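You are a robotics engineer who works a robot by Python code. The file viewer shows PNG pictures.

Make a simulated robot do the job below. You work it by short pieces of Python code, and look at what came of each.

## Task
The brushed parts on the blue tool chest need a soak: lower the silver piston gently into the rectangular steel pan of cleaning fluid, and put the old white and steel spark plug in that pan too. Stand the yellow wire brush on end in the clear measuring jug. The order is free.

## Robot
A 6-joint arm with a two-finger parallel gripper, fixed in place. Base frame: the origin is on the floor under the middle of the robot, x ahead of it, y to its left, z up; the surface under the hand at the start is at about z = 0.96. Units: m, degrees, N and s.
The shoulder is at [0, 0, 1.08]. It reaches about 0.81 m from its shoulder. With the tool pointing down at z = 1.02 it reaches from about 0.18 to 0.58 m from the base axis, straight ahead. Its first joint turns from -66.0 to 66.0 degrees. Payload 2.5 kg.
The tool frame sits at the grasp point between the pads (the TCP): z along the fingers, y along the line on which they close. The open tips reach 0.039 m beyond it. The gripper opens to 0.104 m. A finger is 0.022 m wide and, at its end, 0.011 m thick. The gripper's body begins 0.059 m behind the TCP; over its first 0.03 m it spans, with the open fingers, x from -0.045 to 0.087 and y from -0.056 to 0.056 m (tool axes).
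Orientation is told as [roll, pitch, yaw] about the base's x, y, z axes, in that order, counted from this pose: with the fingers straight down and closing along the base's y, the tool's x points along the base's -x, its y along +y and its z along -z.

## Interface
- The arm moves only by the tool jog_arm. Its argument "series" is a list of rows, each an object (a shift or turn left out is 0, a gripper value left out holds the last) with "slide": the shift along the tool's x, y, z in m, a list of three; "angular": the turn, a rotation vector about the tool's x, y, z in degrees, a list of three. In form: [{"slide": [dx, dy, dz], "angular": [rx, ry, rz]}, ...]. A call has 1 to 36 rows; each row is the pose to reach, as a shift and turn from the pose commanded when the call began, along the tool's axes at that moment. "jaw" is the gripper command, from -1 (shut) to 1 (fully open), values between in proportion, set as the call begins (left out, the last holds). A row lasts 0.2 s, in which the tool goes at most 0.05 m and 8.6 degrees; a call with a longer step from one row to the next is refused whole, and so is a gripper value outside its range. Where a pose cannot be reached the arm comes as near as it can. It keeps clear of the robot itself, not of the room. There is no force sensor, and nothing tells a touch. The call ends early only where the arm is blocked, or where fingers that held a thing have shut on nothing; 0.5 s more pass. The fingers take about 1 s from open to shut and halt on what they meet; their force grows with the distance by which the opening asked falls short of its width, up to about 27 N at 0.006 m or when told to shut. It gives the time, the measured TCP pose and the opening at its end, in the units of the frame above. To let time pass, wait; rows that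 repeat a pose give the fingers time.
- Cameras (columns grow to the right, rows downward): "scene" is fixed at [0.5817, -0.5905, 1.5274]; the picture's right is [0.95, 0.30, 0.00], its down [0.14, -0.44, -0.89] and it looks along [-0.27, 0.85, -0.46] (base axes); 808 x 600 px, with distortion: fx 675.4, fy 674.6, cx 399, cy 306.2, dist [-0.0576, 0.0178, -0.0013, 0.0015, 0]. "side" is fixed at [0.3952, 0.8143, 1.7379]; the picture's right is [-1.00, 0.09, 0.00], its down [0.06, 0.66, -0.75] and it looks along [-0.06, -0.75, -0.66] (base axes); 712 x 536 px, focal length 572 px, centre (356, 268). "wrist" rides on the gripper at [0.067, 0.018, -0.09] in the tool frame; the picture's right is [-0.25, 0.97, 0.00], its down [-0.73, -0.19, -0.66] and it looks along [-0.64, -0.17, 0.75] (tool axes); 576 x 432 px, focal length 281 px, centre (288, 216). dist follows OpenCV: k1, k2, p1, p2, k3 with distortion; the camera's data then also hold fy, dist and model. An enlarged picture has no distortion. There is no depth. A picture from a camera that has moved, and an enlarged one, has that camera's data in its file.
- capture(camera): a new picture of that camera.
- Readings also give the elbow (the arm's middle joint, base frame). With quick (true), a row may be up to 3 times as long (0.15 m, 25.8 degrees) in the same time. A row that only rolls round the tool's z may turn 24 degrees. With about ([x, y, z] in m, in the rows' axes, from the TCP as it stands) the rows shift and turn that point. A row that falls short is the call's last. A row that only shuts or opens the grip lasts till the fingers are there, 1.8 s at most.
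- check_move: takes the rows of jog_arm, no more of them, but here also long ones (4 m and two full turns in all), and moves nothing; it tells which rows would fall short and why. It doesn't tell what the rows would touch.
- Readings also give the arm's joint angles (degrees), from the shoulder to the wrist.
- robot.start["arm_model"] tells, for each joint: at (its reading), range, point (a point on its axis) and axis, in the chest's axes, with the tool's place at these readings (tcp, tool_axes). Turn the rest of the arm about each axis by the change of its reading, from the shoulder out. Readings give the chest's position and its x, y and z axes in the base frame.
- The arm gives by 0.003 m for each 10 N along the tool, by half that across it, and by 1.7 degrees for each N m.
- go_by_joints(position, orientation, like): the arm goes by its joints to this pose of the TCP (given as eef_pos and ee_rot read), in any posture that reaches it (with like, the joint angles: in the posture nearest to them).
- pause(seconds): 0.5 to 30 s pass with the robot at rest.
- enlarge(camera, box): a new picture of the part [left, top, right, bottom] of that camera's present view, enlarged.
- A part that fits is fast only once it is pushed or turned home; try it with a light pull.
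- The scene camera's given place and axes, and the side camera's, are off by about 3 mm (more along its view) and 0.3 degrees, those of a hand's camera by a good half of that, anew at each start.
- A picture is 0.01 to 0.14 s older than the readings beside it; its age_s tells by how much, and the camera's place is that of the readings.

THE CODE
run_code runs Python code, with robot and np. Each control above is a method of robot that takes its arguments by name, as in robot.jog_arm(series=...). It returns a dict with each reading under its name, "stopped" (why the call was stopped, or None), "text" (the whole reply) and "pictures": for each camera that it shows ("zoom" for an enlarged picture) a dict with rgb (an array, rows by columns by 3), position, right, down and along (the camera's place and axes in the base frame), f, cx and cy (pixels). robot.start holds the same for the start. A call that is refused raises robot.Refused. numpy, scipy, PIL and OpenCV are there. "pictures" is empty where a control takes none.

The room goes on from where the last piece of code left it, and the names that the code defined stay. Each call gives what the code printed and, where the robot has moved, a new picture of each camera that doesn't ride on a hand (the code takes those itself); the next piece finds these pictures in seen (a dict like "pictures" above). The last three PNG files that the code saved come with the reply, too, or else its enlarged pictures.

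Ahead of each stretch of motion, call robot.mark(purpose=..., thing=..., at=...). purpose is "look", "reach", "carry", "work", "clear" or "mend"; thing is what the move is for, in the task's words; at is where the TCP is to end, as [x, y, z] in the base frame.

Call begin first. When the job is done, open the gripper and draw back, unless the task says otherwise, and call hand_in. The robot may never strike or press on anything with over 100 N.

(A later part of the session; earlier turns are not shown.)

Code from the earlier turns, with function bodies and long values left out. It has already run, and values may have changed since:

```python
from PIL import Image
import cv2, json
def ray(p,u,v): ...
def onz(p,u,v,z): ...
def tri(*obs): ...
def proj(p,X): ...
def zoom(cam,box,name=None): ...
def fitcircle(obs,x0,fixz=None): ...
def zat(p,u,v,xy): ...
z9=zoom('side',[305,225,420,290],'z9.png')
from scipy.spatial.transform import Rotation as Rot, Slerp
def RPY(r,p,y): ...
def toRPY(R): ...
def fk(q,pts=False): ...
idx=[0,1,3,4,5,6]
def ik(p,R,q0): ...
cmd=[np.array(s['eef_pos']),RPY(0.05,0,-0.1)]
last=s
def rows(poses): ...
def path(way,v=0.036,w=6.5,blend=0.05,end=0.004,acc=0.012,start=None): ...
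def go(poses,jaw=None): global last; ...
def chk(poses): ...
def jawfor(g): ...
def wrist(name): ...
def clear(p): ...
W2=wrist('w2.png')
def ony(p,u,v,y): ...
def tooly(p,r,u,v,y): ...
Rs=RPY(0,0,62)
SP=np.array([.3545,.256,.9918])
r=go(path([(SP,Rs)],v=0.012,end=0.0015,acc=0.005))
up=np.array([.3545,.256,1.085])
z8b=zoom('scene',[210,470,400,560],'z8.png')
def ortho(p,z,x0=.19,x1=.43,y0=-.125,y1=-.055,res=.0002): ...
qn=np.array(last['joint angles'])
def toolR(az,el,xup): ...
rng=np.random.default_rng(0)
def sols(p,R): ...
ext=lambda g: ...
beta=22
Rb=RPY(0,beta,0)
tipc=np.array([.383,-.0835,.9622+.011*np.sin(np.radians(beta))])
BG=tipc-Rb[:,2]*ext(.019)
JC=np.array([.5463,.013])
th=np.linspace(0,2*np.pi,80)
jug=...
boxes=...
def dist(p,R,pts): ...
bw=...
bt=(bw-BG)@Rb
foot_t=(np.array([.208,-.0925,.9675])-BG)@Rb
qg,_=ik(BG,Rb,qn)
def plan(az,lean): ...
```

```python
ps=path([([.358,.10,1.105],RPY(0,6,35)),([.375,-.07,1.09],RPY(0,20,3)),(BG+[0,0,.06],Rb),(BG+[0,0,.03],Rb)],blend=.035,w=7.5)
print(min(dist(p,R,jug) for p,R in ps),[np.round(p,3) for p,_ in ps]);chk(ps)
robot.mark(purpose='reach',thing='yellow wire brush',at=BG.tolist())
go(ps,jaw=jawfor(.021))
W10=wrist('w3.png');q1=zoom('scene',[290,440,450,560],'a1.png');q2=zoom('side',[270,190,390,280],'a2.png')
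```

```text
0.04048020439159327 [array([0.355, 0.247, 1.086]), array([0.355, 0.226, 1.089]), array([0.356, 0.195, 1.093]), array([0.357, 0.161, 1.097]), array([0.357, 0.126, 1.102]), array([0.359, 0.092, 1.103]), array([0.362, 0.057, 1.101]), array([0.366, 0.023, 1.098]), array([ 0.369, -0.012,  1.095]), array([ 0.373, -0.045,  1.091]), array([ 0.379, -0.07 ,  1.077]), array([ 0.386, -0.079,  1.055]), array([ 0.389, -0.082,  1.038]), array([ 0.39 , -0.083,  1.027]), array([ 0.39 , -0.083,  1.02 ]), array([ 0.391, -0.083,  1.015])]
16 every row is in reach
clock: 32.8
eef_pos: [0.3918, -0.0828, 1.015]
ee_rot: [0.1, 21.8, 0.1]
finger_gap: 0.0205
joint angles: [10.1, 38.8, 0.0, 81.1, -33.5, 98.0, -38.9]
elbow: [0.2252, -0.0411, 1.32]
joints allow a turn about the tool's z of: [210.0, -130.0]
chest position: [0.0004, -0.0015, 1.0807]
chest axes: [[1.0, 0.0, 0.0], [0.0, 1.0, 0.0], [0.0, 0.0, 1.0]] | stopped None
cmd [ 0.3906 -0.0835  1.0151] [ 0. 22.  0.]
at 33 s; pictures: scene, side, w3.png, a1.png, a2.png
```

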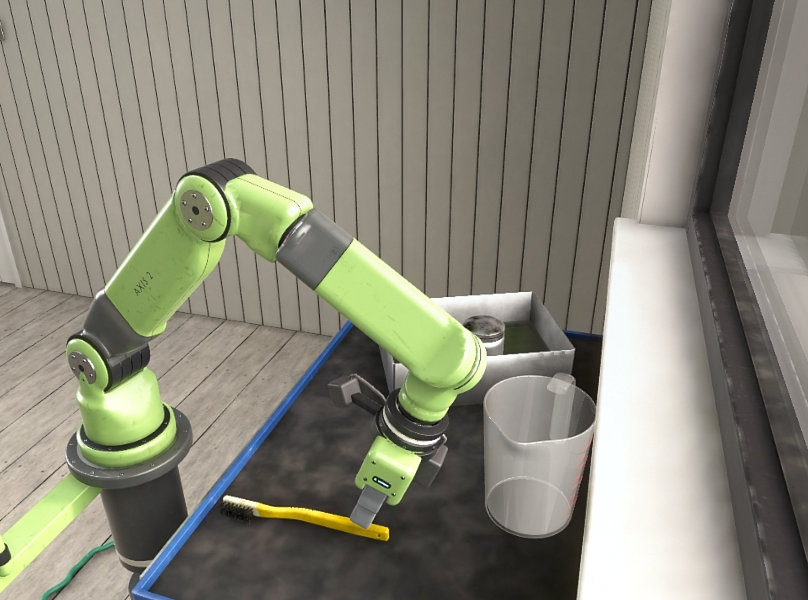

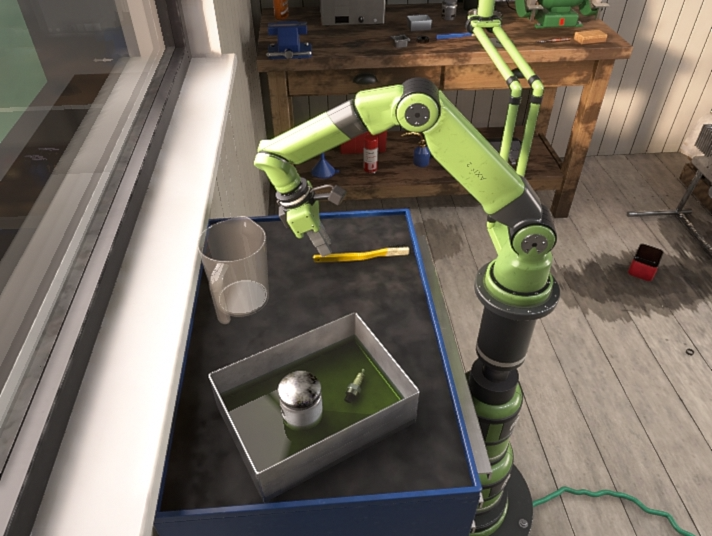

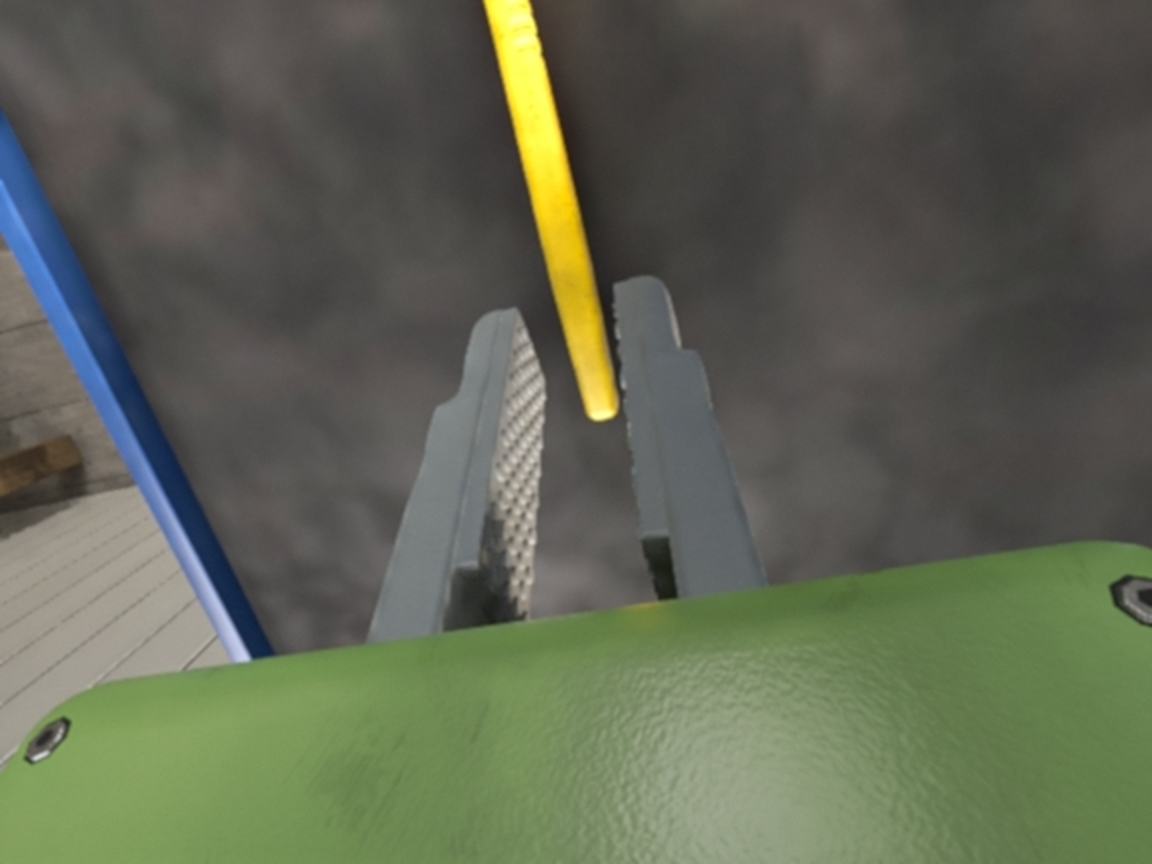

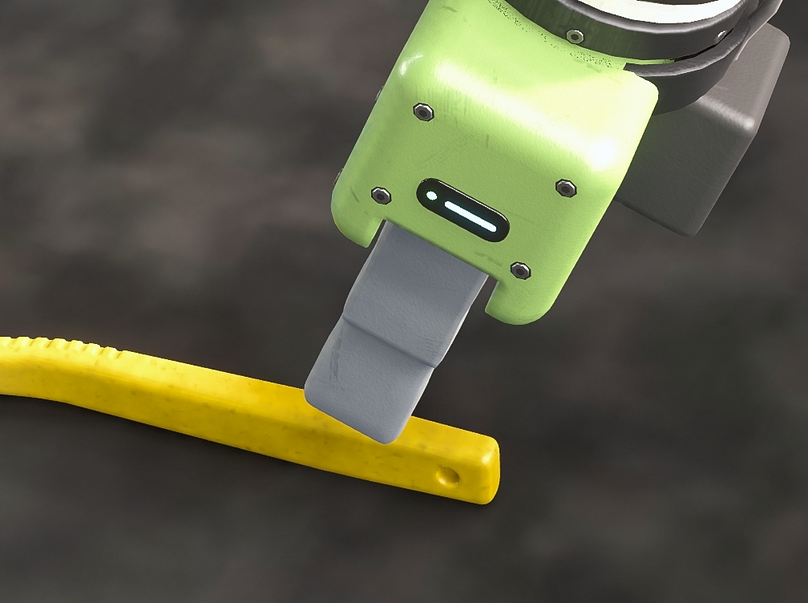

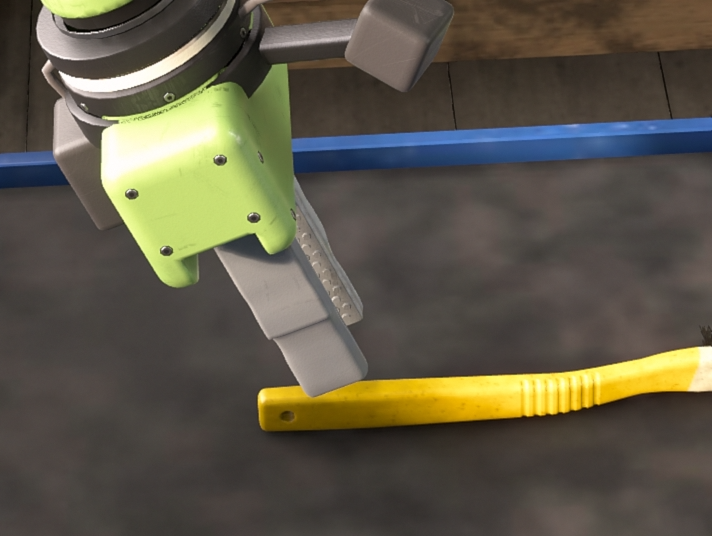

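```python
im=W10['rgb'].astype(int);m=(im[...,0]>150)&(im[...,0]-im[...,2]>70)&(im[...,0]>im[...,1])
ys=[]
for v in (50,80,110,140,170,195):
    u=np.where(m[v])[0];a=onz(W10,u.min()-.5,v,.973);b=onz(W10,u.max()+.5,v,.963);print(a,b);ys.append((a[1]+b[1])/2)
l=tooly(W10,last,258,154,-.01)[1];r_=tooly(W10,last,306.5,142,.01)[1];bias=(l[1]+r_[1])/2;print(l,r_)
dy=np.mean(ys[3:])-bias-last['eef_pos'][1];print('dy',dy);assert abs(dy)<.004
BG2=BG+[0,dy,0]
robot.mark(purpose='reach',thing='yellow wire brush',at=BG2.tolist())
go(path([(BG2,Rb)],v=.014,end=.0015))
W11=wrist('w3.png');q1=zoom('scene',[290,440,450,560],'a1.png');q2=zoom('side',[270,200,390,290],'a2.png')
```

```text
[ 0.3255 -0.0889  0.973 ] [ 0.3262 -0.079   0.963 ]
[ 0.3389 -0.0891  0.973 ] [ 0.3404 -0.0788  0.963 ]
[ 0.3532 -0.0894  0.973 ] [ 0.3555 -0.0792  0.963 ]
[ 0.3685 -0.0891  0.973 ] [ 0.3715 -0.0796  0.963 ]
[ 0.3848 -0.0888  0.973 ] [ 0.3887 -0.08    0.963 ]
[ 0.3993 -0.0889  0.973 ] [ 0.404  -0.0798  0.963 ]
[ 0.011  -0.0126  0.0268] [0.011  0.0104 0.0271]
dy -0.000438725276927468
clock: 34.2
eef_pos: [0.3908, -0.0825, 0.9851]
ee_rot: [0.0, 21.8, 0.0]
finger_gap: 0.0205
joint angles: [10.1, 41.1, 0.0, 83.4, -31.1, 92.0, -36.0]
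elbow: [0.235, -0.0427, 1.3142]
joints allow a turn about the tool's z of: [200.0, -130.0]
chest position: [0.0003, -0.0015, 1.0807]
chest axes: [[1.0, 0.0, 0.0001], [0.0, 1.0, 0.0], [-0.0001, 0.0, 1.0]] | stopped None
cmd [ 0.3906 -0.0839  0.9851] [-0. 22. -0.]
at 34 s; pictures: scene, side, w3.png, a1.png, a2.png
```

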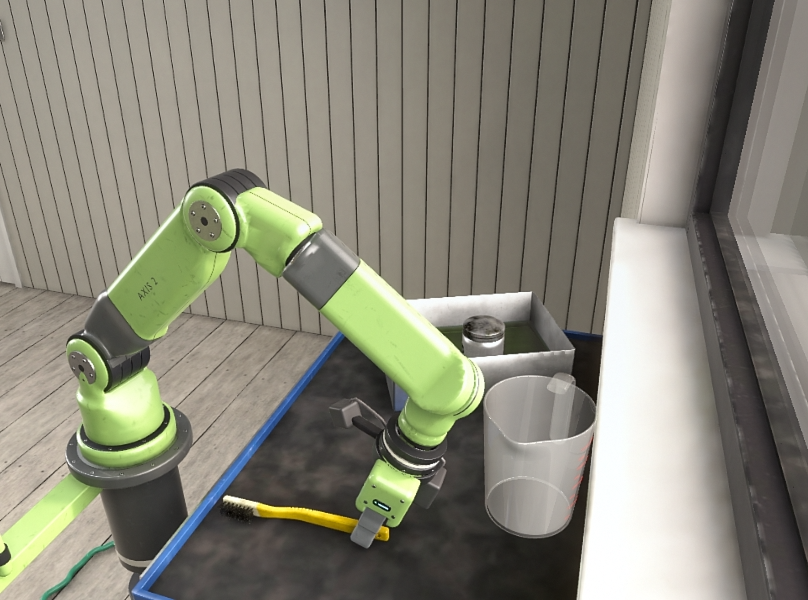

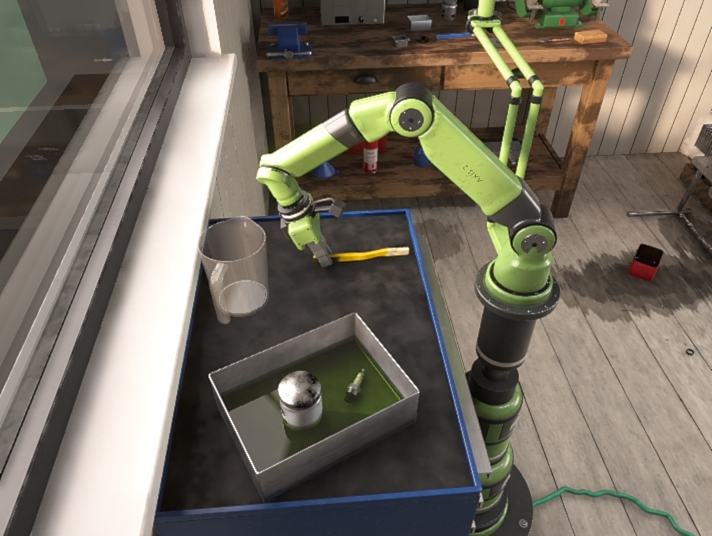

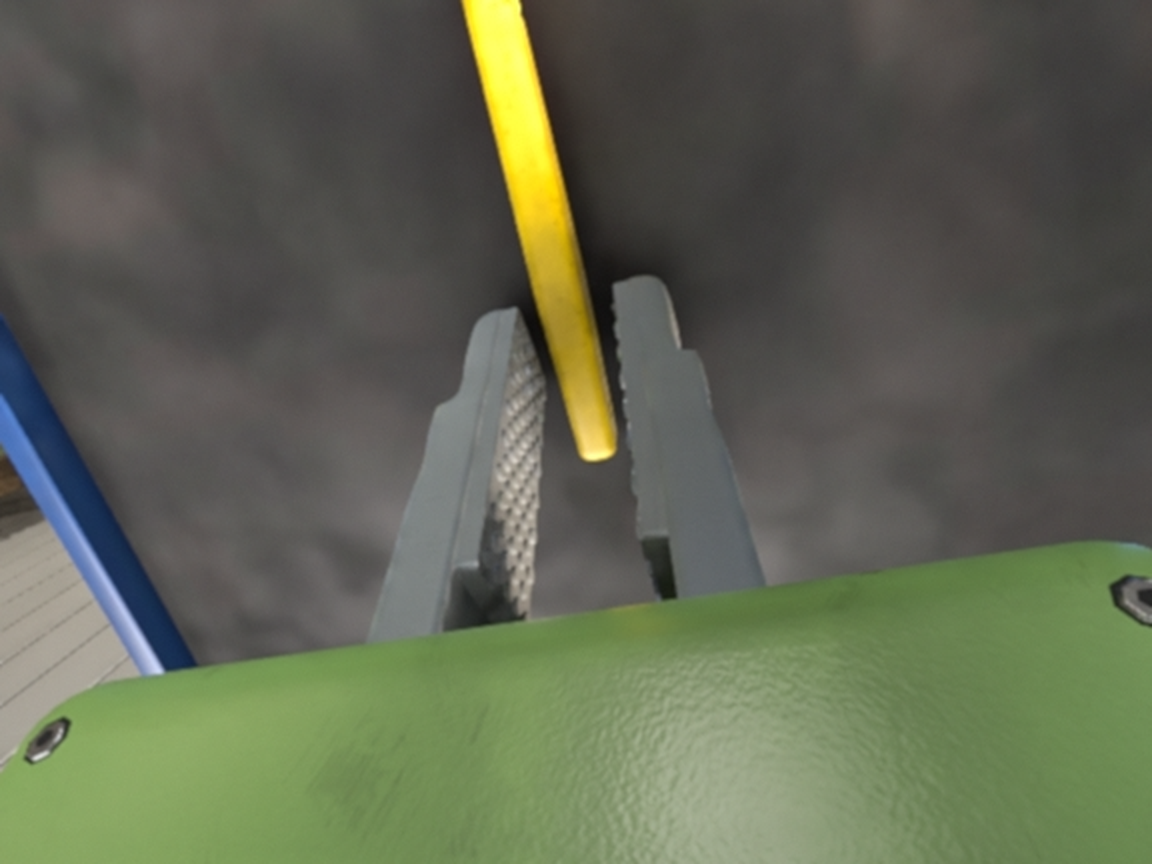

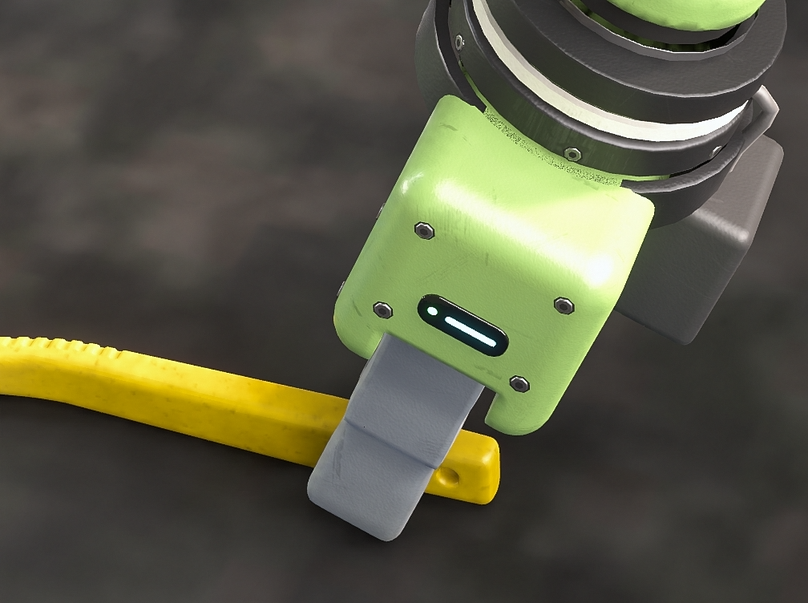

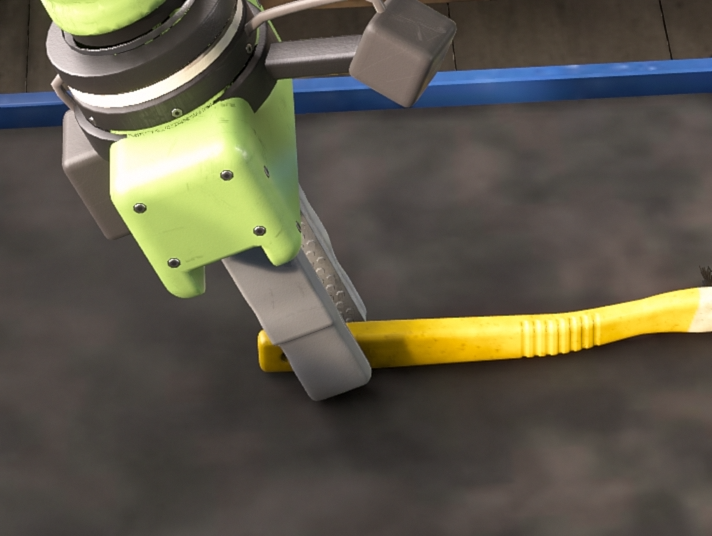

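```python
BG3=BG2+Rb[:,2]*.0024
robot.mark(purpose='reach',thing='yellow wire brush',at=BG3.tolist())
go([(BG2+Rb[:,2]*.0012,Rb),(BG3,Rb)],jaw=-1)
W12=wrist('w3.png');q1=zoom('scene',[210,440,450,560],'a1.png');q2=zoom('side',[270,200,420,290],'a2.png')
```

```text
clock: 34.8
eef_pos: [0.3899, -0.0825, 0.9851]
ee_rot: [0.1, 21.7, 0.5]
finger_gap: 0.0093
joint angles: [10.0, 41.3, 0.0, 83.5, -31.1, 91.5, -36.0]
elbow: [0.2333, -0.0447, 1.3098]
joints allow a turn about the tool's z of: [200.0, -130.0]
chest position: [0.0003, -0.0015, 1.0807]
chest axes: [[1.0, 0.0, 0.0001], [0.0, 1.0, 0.0], [-0.0001, 0.0, 1.0]] | stopped None
cmd [ 0.3897 -0.0839  0.9829] [ 0. 22.  0.]
at 35 s; pictures: scene, side, w3.png, a1.png, a2.png
```

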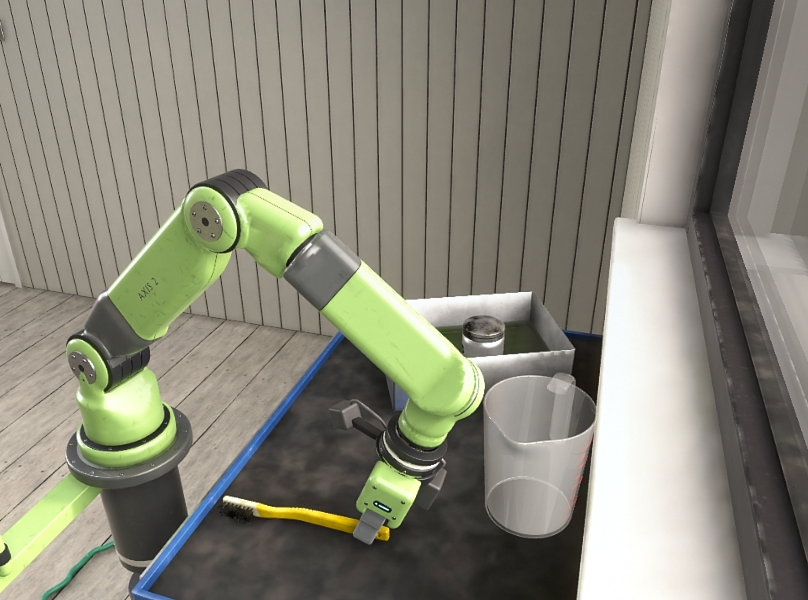

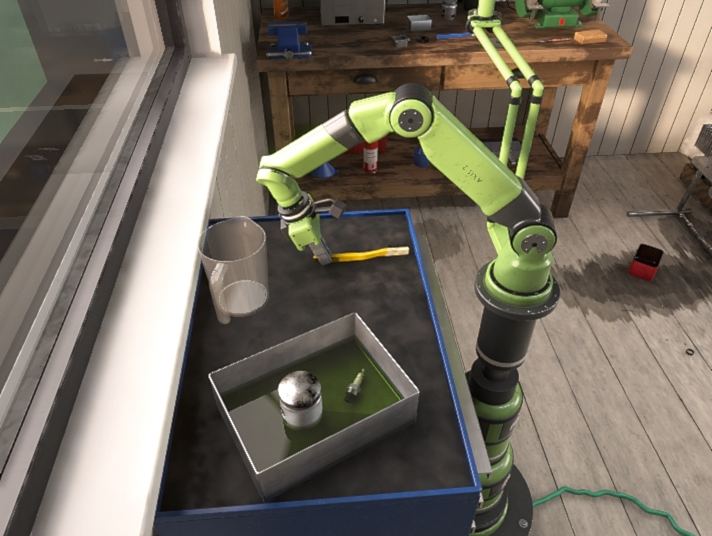

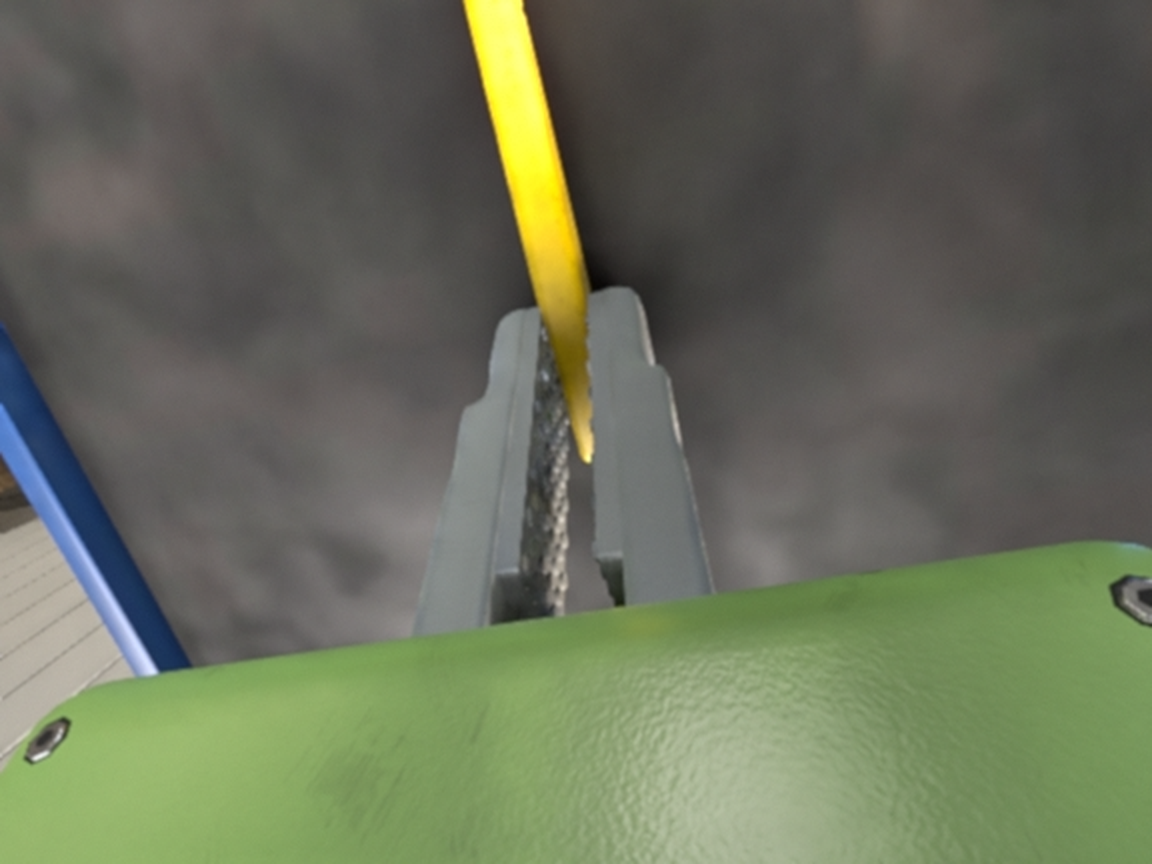

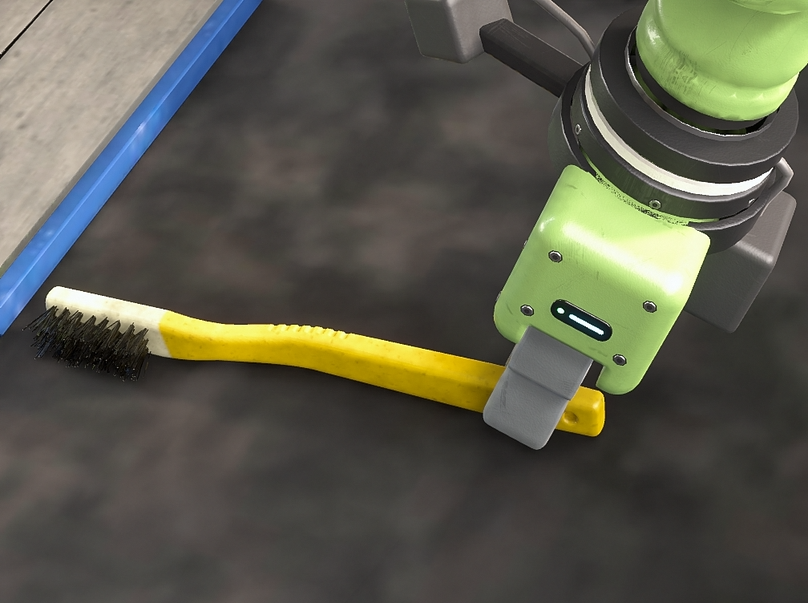

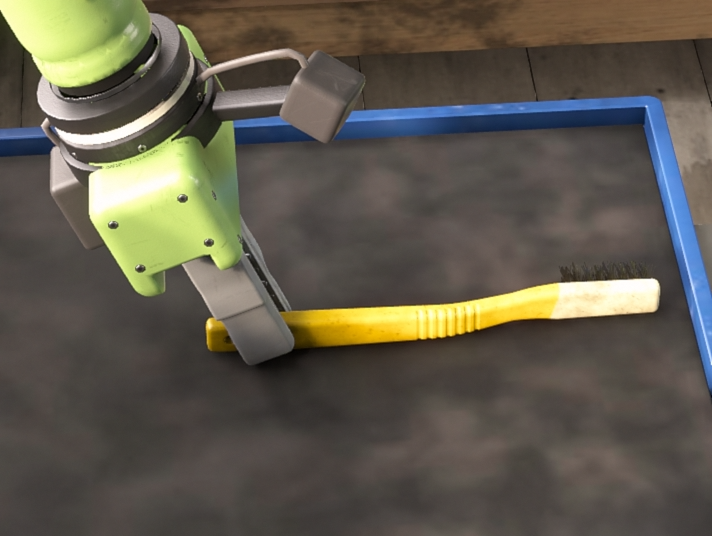

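```python
Gm=np.array(last['eef_pos']);bt=(bw-Gm)@Rb;foot_t=(np.array([.2085,-.092,.9675])-Gm)@Rb
az=-22;Rj=toolR(az,beta+15,False);dh=np.array([np.cos(np.radians(az)),np.sin(np.radians(az)),0]);lat=Rj[:,1]
F=np.r_[JC,.969]+dh*.008-lat*.009;PJ=F-Rj@foot_t;print(PJ)
sl=Slerp([0,1],Rot.from_matrix([Rb,Rj]))
def ymask(p):
    im=p['rgb'].astype(int);return ((im[...,0]>130)&(im[...,0]-im[...,2]>70)&(im[...,0]>=im[...,1]))[:150,200:330]
L1=(BG3+[0.002,0.002,.05],sl(.03).as_matrix())
psA=path([L1],v=.02,end=.012,acc=.006)
psB=path([(np.array([.455,-.035,1.27]),sl(.68).as_matrix()),(PJ+[-.06,0,.174],sl(.9).as_matrix()),(PJ+[-.004,0,.177],Rj),(PJ+[-.004,0,.148],Rj)],start=L1,v=.032,w=6.5,blend=.03,acc=.009)
chk(psA+psB)
robot.mark(purpose='carry',thing='yellow wire brush',at=PJ.tolist())
r=go(psA);W13=robot.capture(camera='wrist')['pictures']['wrist']
iou=(ymask(W12)&ymask(W13)).sum()/(ymask(W12)|ymask(W13)).sum();print('iou',iou)
if iou>.9 and r['finger_gap']>.008:
    go(psB)
W14=wrist('w3.png');j1=zoom('scene',[420,170,700,460],'a1.png');j2=zoom('side',[130,90,320,290],'a2.png')
```

```text
[ 0.5817 -0.0008  1.1488]
22 every row is in reach
clock: 36.1
eef_pos: [0.3917, -0.0815, 1.0329]
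ee_rot: [-0.2, 19.9, -0.4]
finger_gap: 0.0093
joint angles: [9.9, 36.4, 0.0, 81.1, -33.8, 98.8, -38.8]
elbow: [0.2146, -0.0356, 1.3275]
joints allow a turn about the tool's z of: [210.0, -130.0]
chest position: [0.0004, -0.0015, 1.0807]
chest axes: [[1.0, 0.0, 0.0], [0.0, 1.0, 0.0], [0.0, 0.0, 1.0]] | stopped None
cmd [ 0.3917 -0.0819  1.0329] [-0.447  19.7767 -0.722 ]
iou 0.921147763217352
clock: 40.1
eef_pos: [0.5782, -0.0005, 1.2974]
ee_rot: [0.3, -52.9, -22.0]
finger_gap: 0.0093
joint angles: [-8.3, 24.4, 0.0, 59.9, -46.8, 59.8, 23.8]
elbow: [0.1608, 0.0235, 1.368]
joints allow a turn about the tool's z of: [140.0, -190.0]
chest position: [0.0004, -0.0015, 1.0807]
chest axes: [[1.0, 0.0, 0.0], [0.0, 1.0, 0.0], [0.0, 0.0, 1.0]] | stopped None
cmd [ 0.5777 -0.0008  1.2968] [  0. -53. -22.]
at 40 s; pictures: scene, side, w3.png, a1.png, a2.png
```

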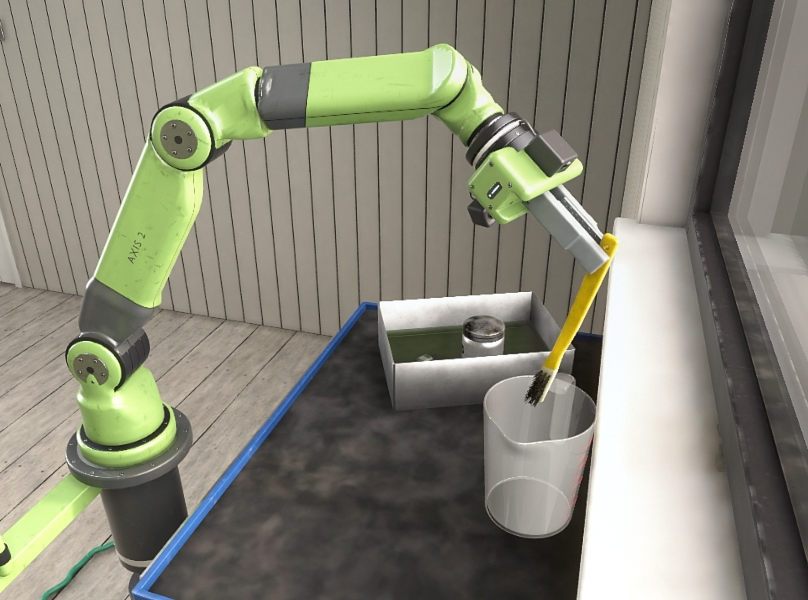

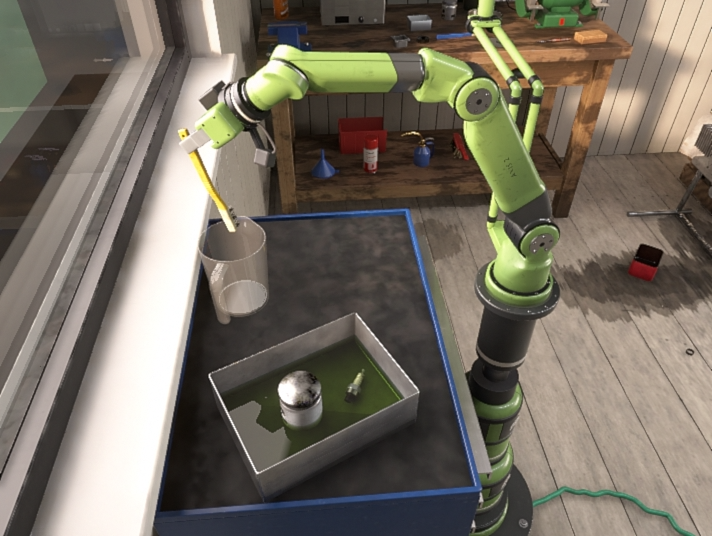

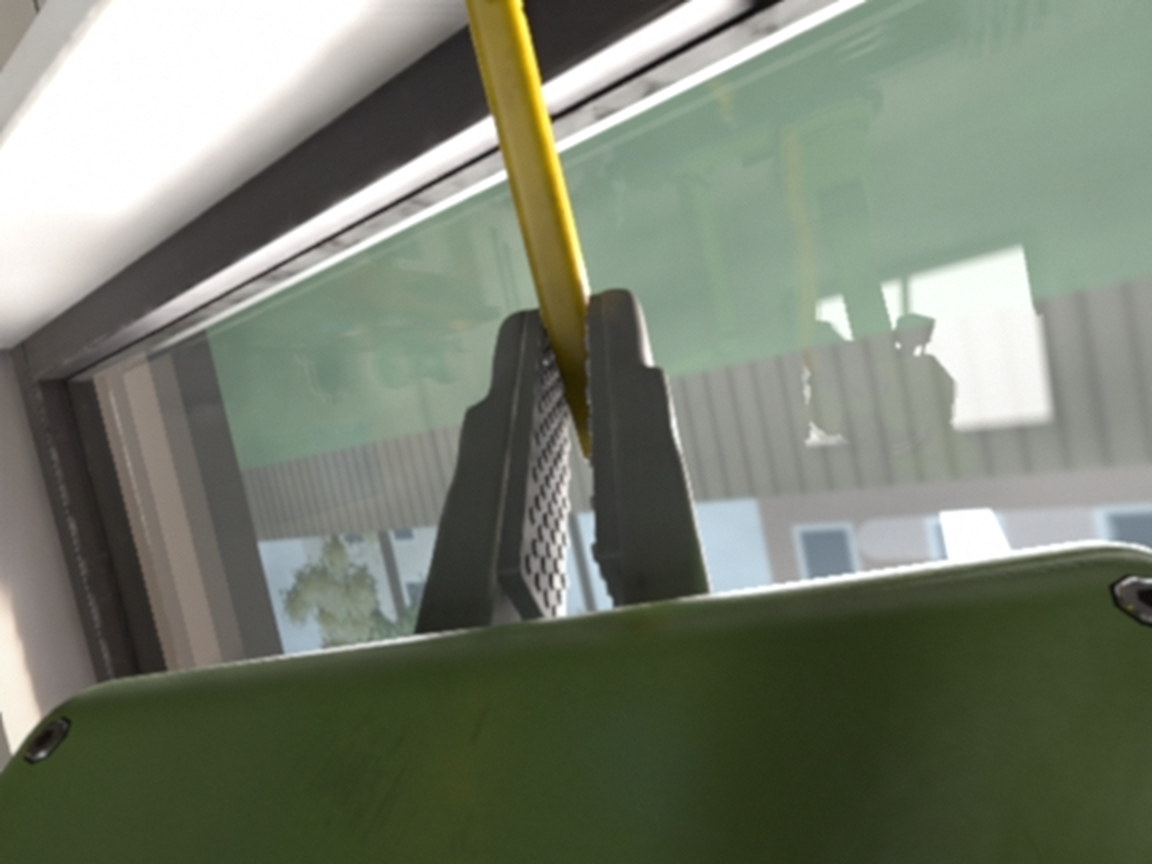

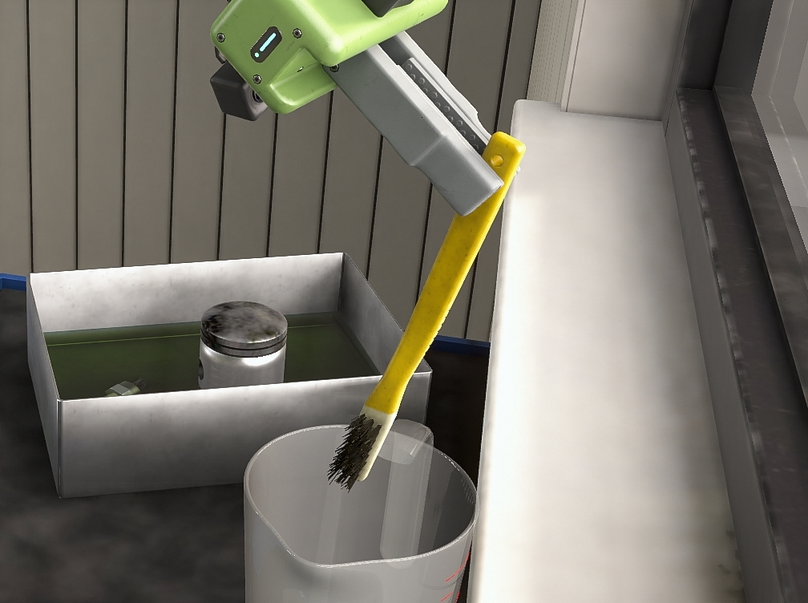

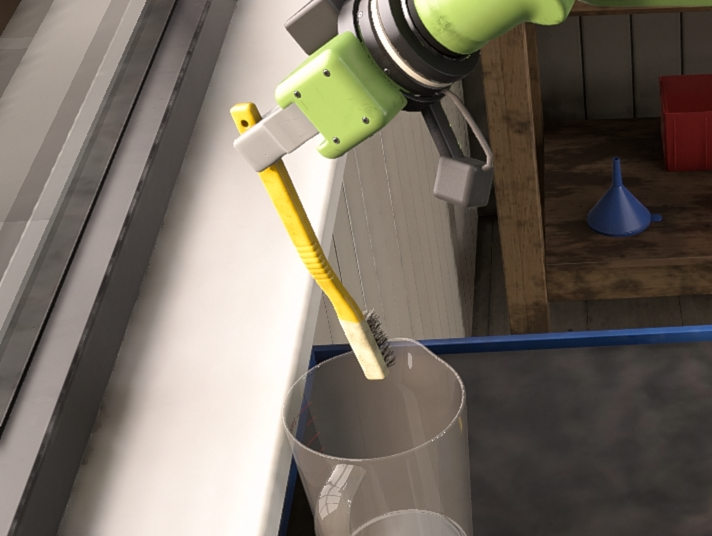

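```python
pm=np.array(last['eef_pos']);Rm=RPY(*last['ee_rot'])
print('model foot',pm+Rm@foot_t,proj(j1,pm+Rm@foot_t),proj(j2,pm+Rm@foot_t))
print('hole',tri((j1,497,160),(j2,245,123)),pm+Rm@((np.array([.3975,-.0835,.9675])-Gm)@Rb))
print('far foot corner',tri((j1,364,480),(j2,367,378)),pm+Rm@((np.array([.2085,-.090,.962])-Gm)@Rb))
k1=zoom('scene',[470,300,630,460]);k2=zoom('side',[175,170,295,275])
for k,n in((k1,'a1.png'),(k2,'a2.png')):
    im=k['rgb'].copy()
    for u,v in proj(k,np.r_[bt@Rm.T+pm,jug[1520:1600:2]]):cv2.circle(im,(int(u),int(v)),2,(255,0,0),-1)
    Image.fromarray(im).save(n)
edge=(np.array([[x,y,.961] for x in np.linspace(.33,.37,41) for y in(-.0785,-.0875)])-Gm)@Rb
e=edge@Rj.T+PJ;e=e[np.abs(e[:,2]-1.107)<.0006];print(e,np.linalg.norm(e[:,:2]-JC,axis=1))
```

```text
model foot [0.5468 0.0024 1.1176] [[360.9    481.0536]] [[371.7761 379.133 ]]
hole (array([ 0.591 , -0.0062,  1.3014]), [0.0026, 0.0026]) [ 0.5954 -0.0085  1.3001]
far foot corner (array([0.5489, 0.0024, 1.1188]), [0.0007, 0.0007]) [0.5525 0.0023 1.1162]
[[ 0.5959 -0.0022  1.1069]
 [ 0.5925 -0.0105  1.1069]] [0.0519 0.0519]
at 40 s; pictures: a1.png, a2.png
```

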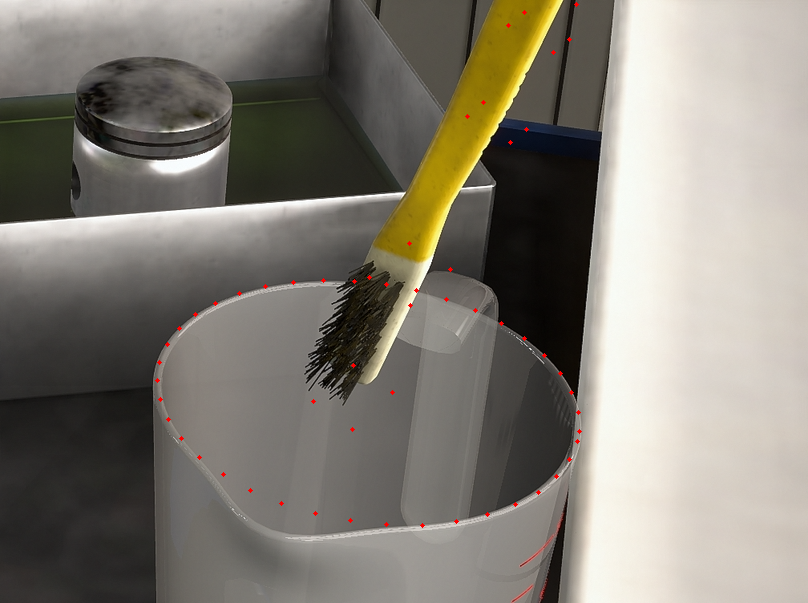

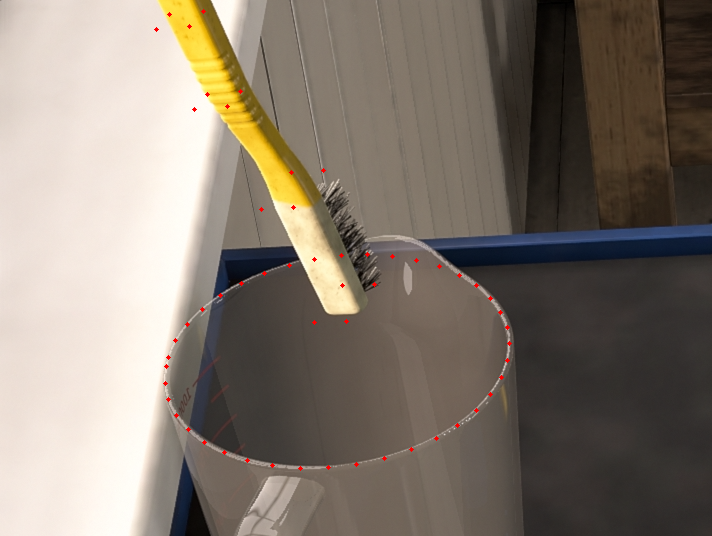

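```python
off=Rm.T@np.array([-.004,.001,.0018]);ft=foot_t+off
Rk=toolR(az,beta+17,False)
F=np.r_[JC,.9678]+dh*.0055-lat*.009;PK=F-Rk@ft
e=(edge+off)@Rk.T+PK;e=e[np.abs(e[:,2]-1.107)<.0006];print(PK,np.linalg.norm(e[:,:2]-JC,axis=1),((bt+off)@Rk.T+PK)[:,2].min())
PKc=PK-(pm-cmd[0])
ps=path([(PKc,Rk)],v=.02,end=.0012,acc=.007)
print('hand-jug',min(dist(p,R,jug) for p,R in ps));chk(ps)
robot.mark(purpose='carry',thing='yellow wire brush',at=PKc.tolist())
go(ps)
j1=zoom('scene',[430,290,700,560],'a1.png');j2=zoom('side',[160,170,320,335],'a2.png');j3=zoom('scene',[475,465,585,547],'a3.png')
```

```text
[ 0.5891 -0.0032  1.1445] [0.055 0.055] 0.9654214315413207
hand-jug 0.013696513713856509
13 every row is in reach
clock: 42.9
eef_pos: [0.5896, -0.0025, 1.1433]
ee_rot: [0.1, -51.3, -21.9]
finger_gap: 0.0093
joint angles: [-7.6, 28.7, 0.0, 84.6, -60.1, 34.0, 58.3]
elbow: [0.1811, 0.0239, 1.3552]
joints allow a turn about the tool's z of: [110.0, -230.0]
chest position: [0.0004, -0.0015, 1.0807]
chest axes: [[1.0, 0.0, 0.0], [0.0, 1.0, 0.0], [0.0, 0.0, 1.0]] | stopped None
cmd [ 0.5886 -0.0034  1.1439] [  0. -51. -22.]
at 43 s; pictures: scene, side, a1.png, a2.png, a3.png
```

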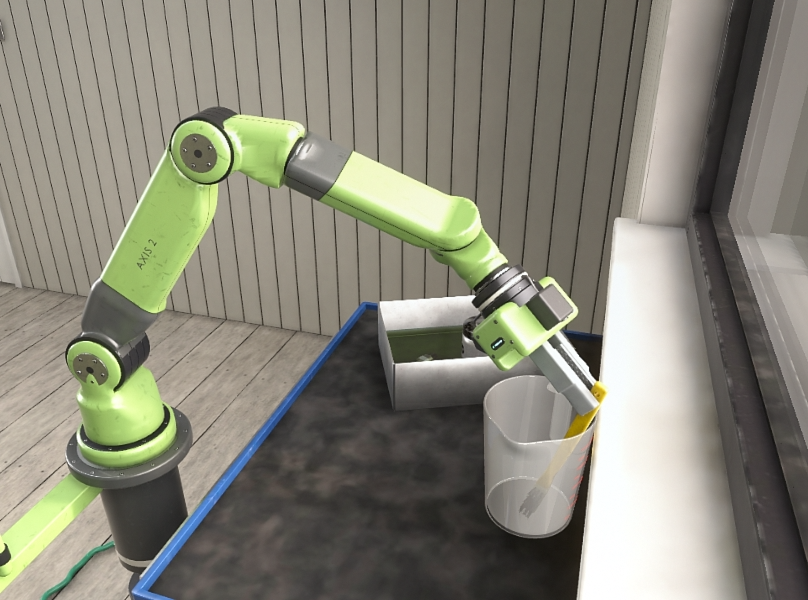

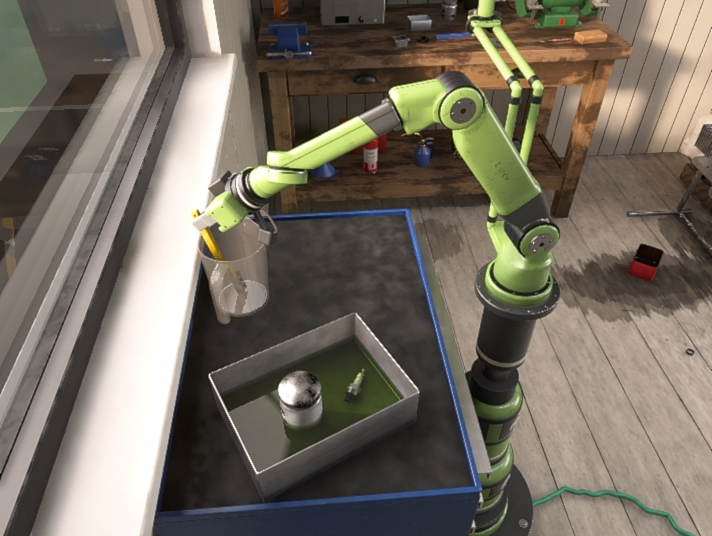

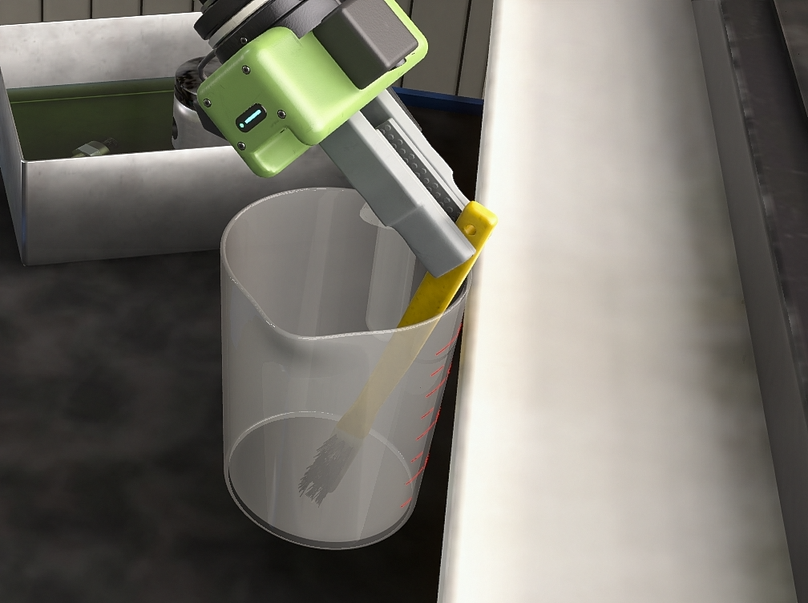

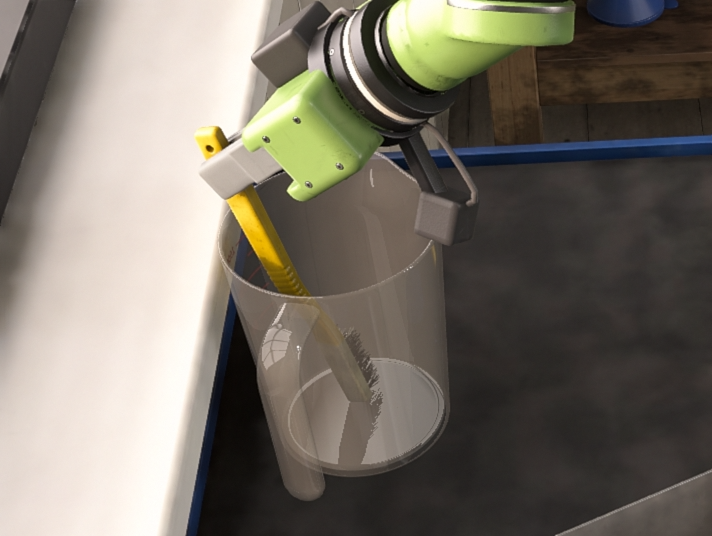

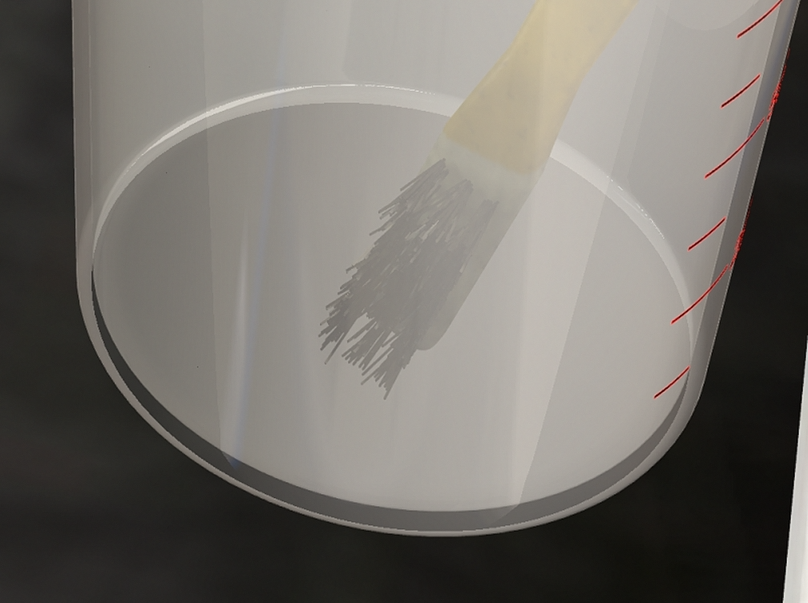

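```python
END=cmd[0]-Rk[:,2]*.11+[0,0,.04]
robot.mark(purpose='clear',thing='yellow wire brush',at=END.tolist())
go([tuple(cmd)],jaw=jawfor(.036))
W15=wrist('w3.png');j1=zoom('scene',[430,290,700,560],'a1.png');j2=zoom('side',[160,170,320,335],'a2.png')
```

```text
clock: 43.7
eef_pos: [0.5896, -0.0023, 1.1432]
ee_rot: [0.1, -51.3, -21.8]
finger_gap: 0.0365
joint angles: [-7.6, 28.7, 0.0, 84.6, -60.1, 34.0, 58.3]
elbow: [0.1811, 0.0239, 1.3552]
joints allow a turn about the tool's z of: [110.0, -230.0]
chest position: [0.0004, -0.0015, 1.0807]
chest axes: [[1.0, 0.0, 0.0], [0.0, 1.0, 0.0], [0.0, 0.0, 1.0]] | stopped None
cmd [ 0.5886 -0.0034  1.1439] [  0. -51. -22.]
at 44 s; pictures: scene, side, w3.png, a1.png, a2.png
```

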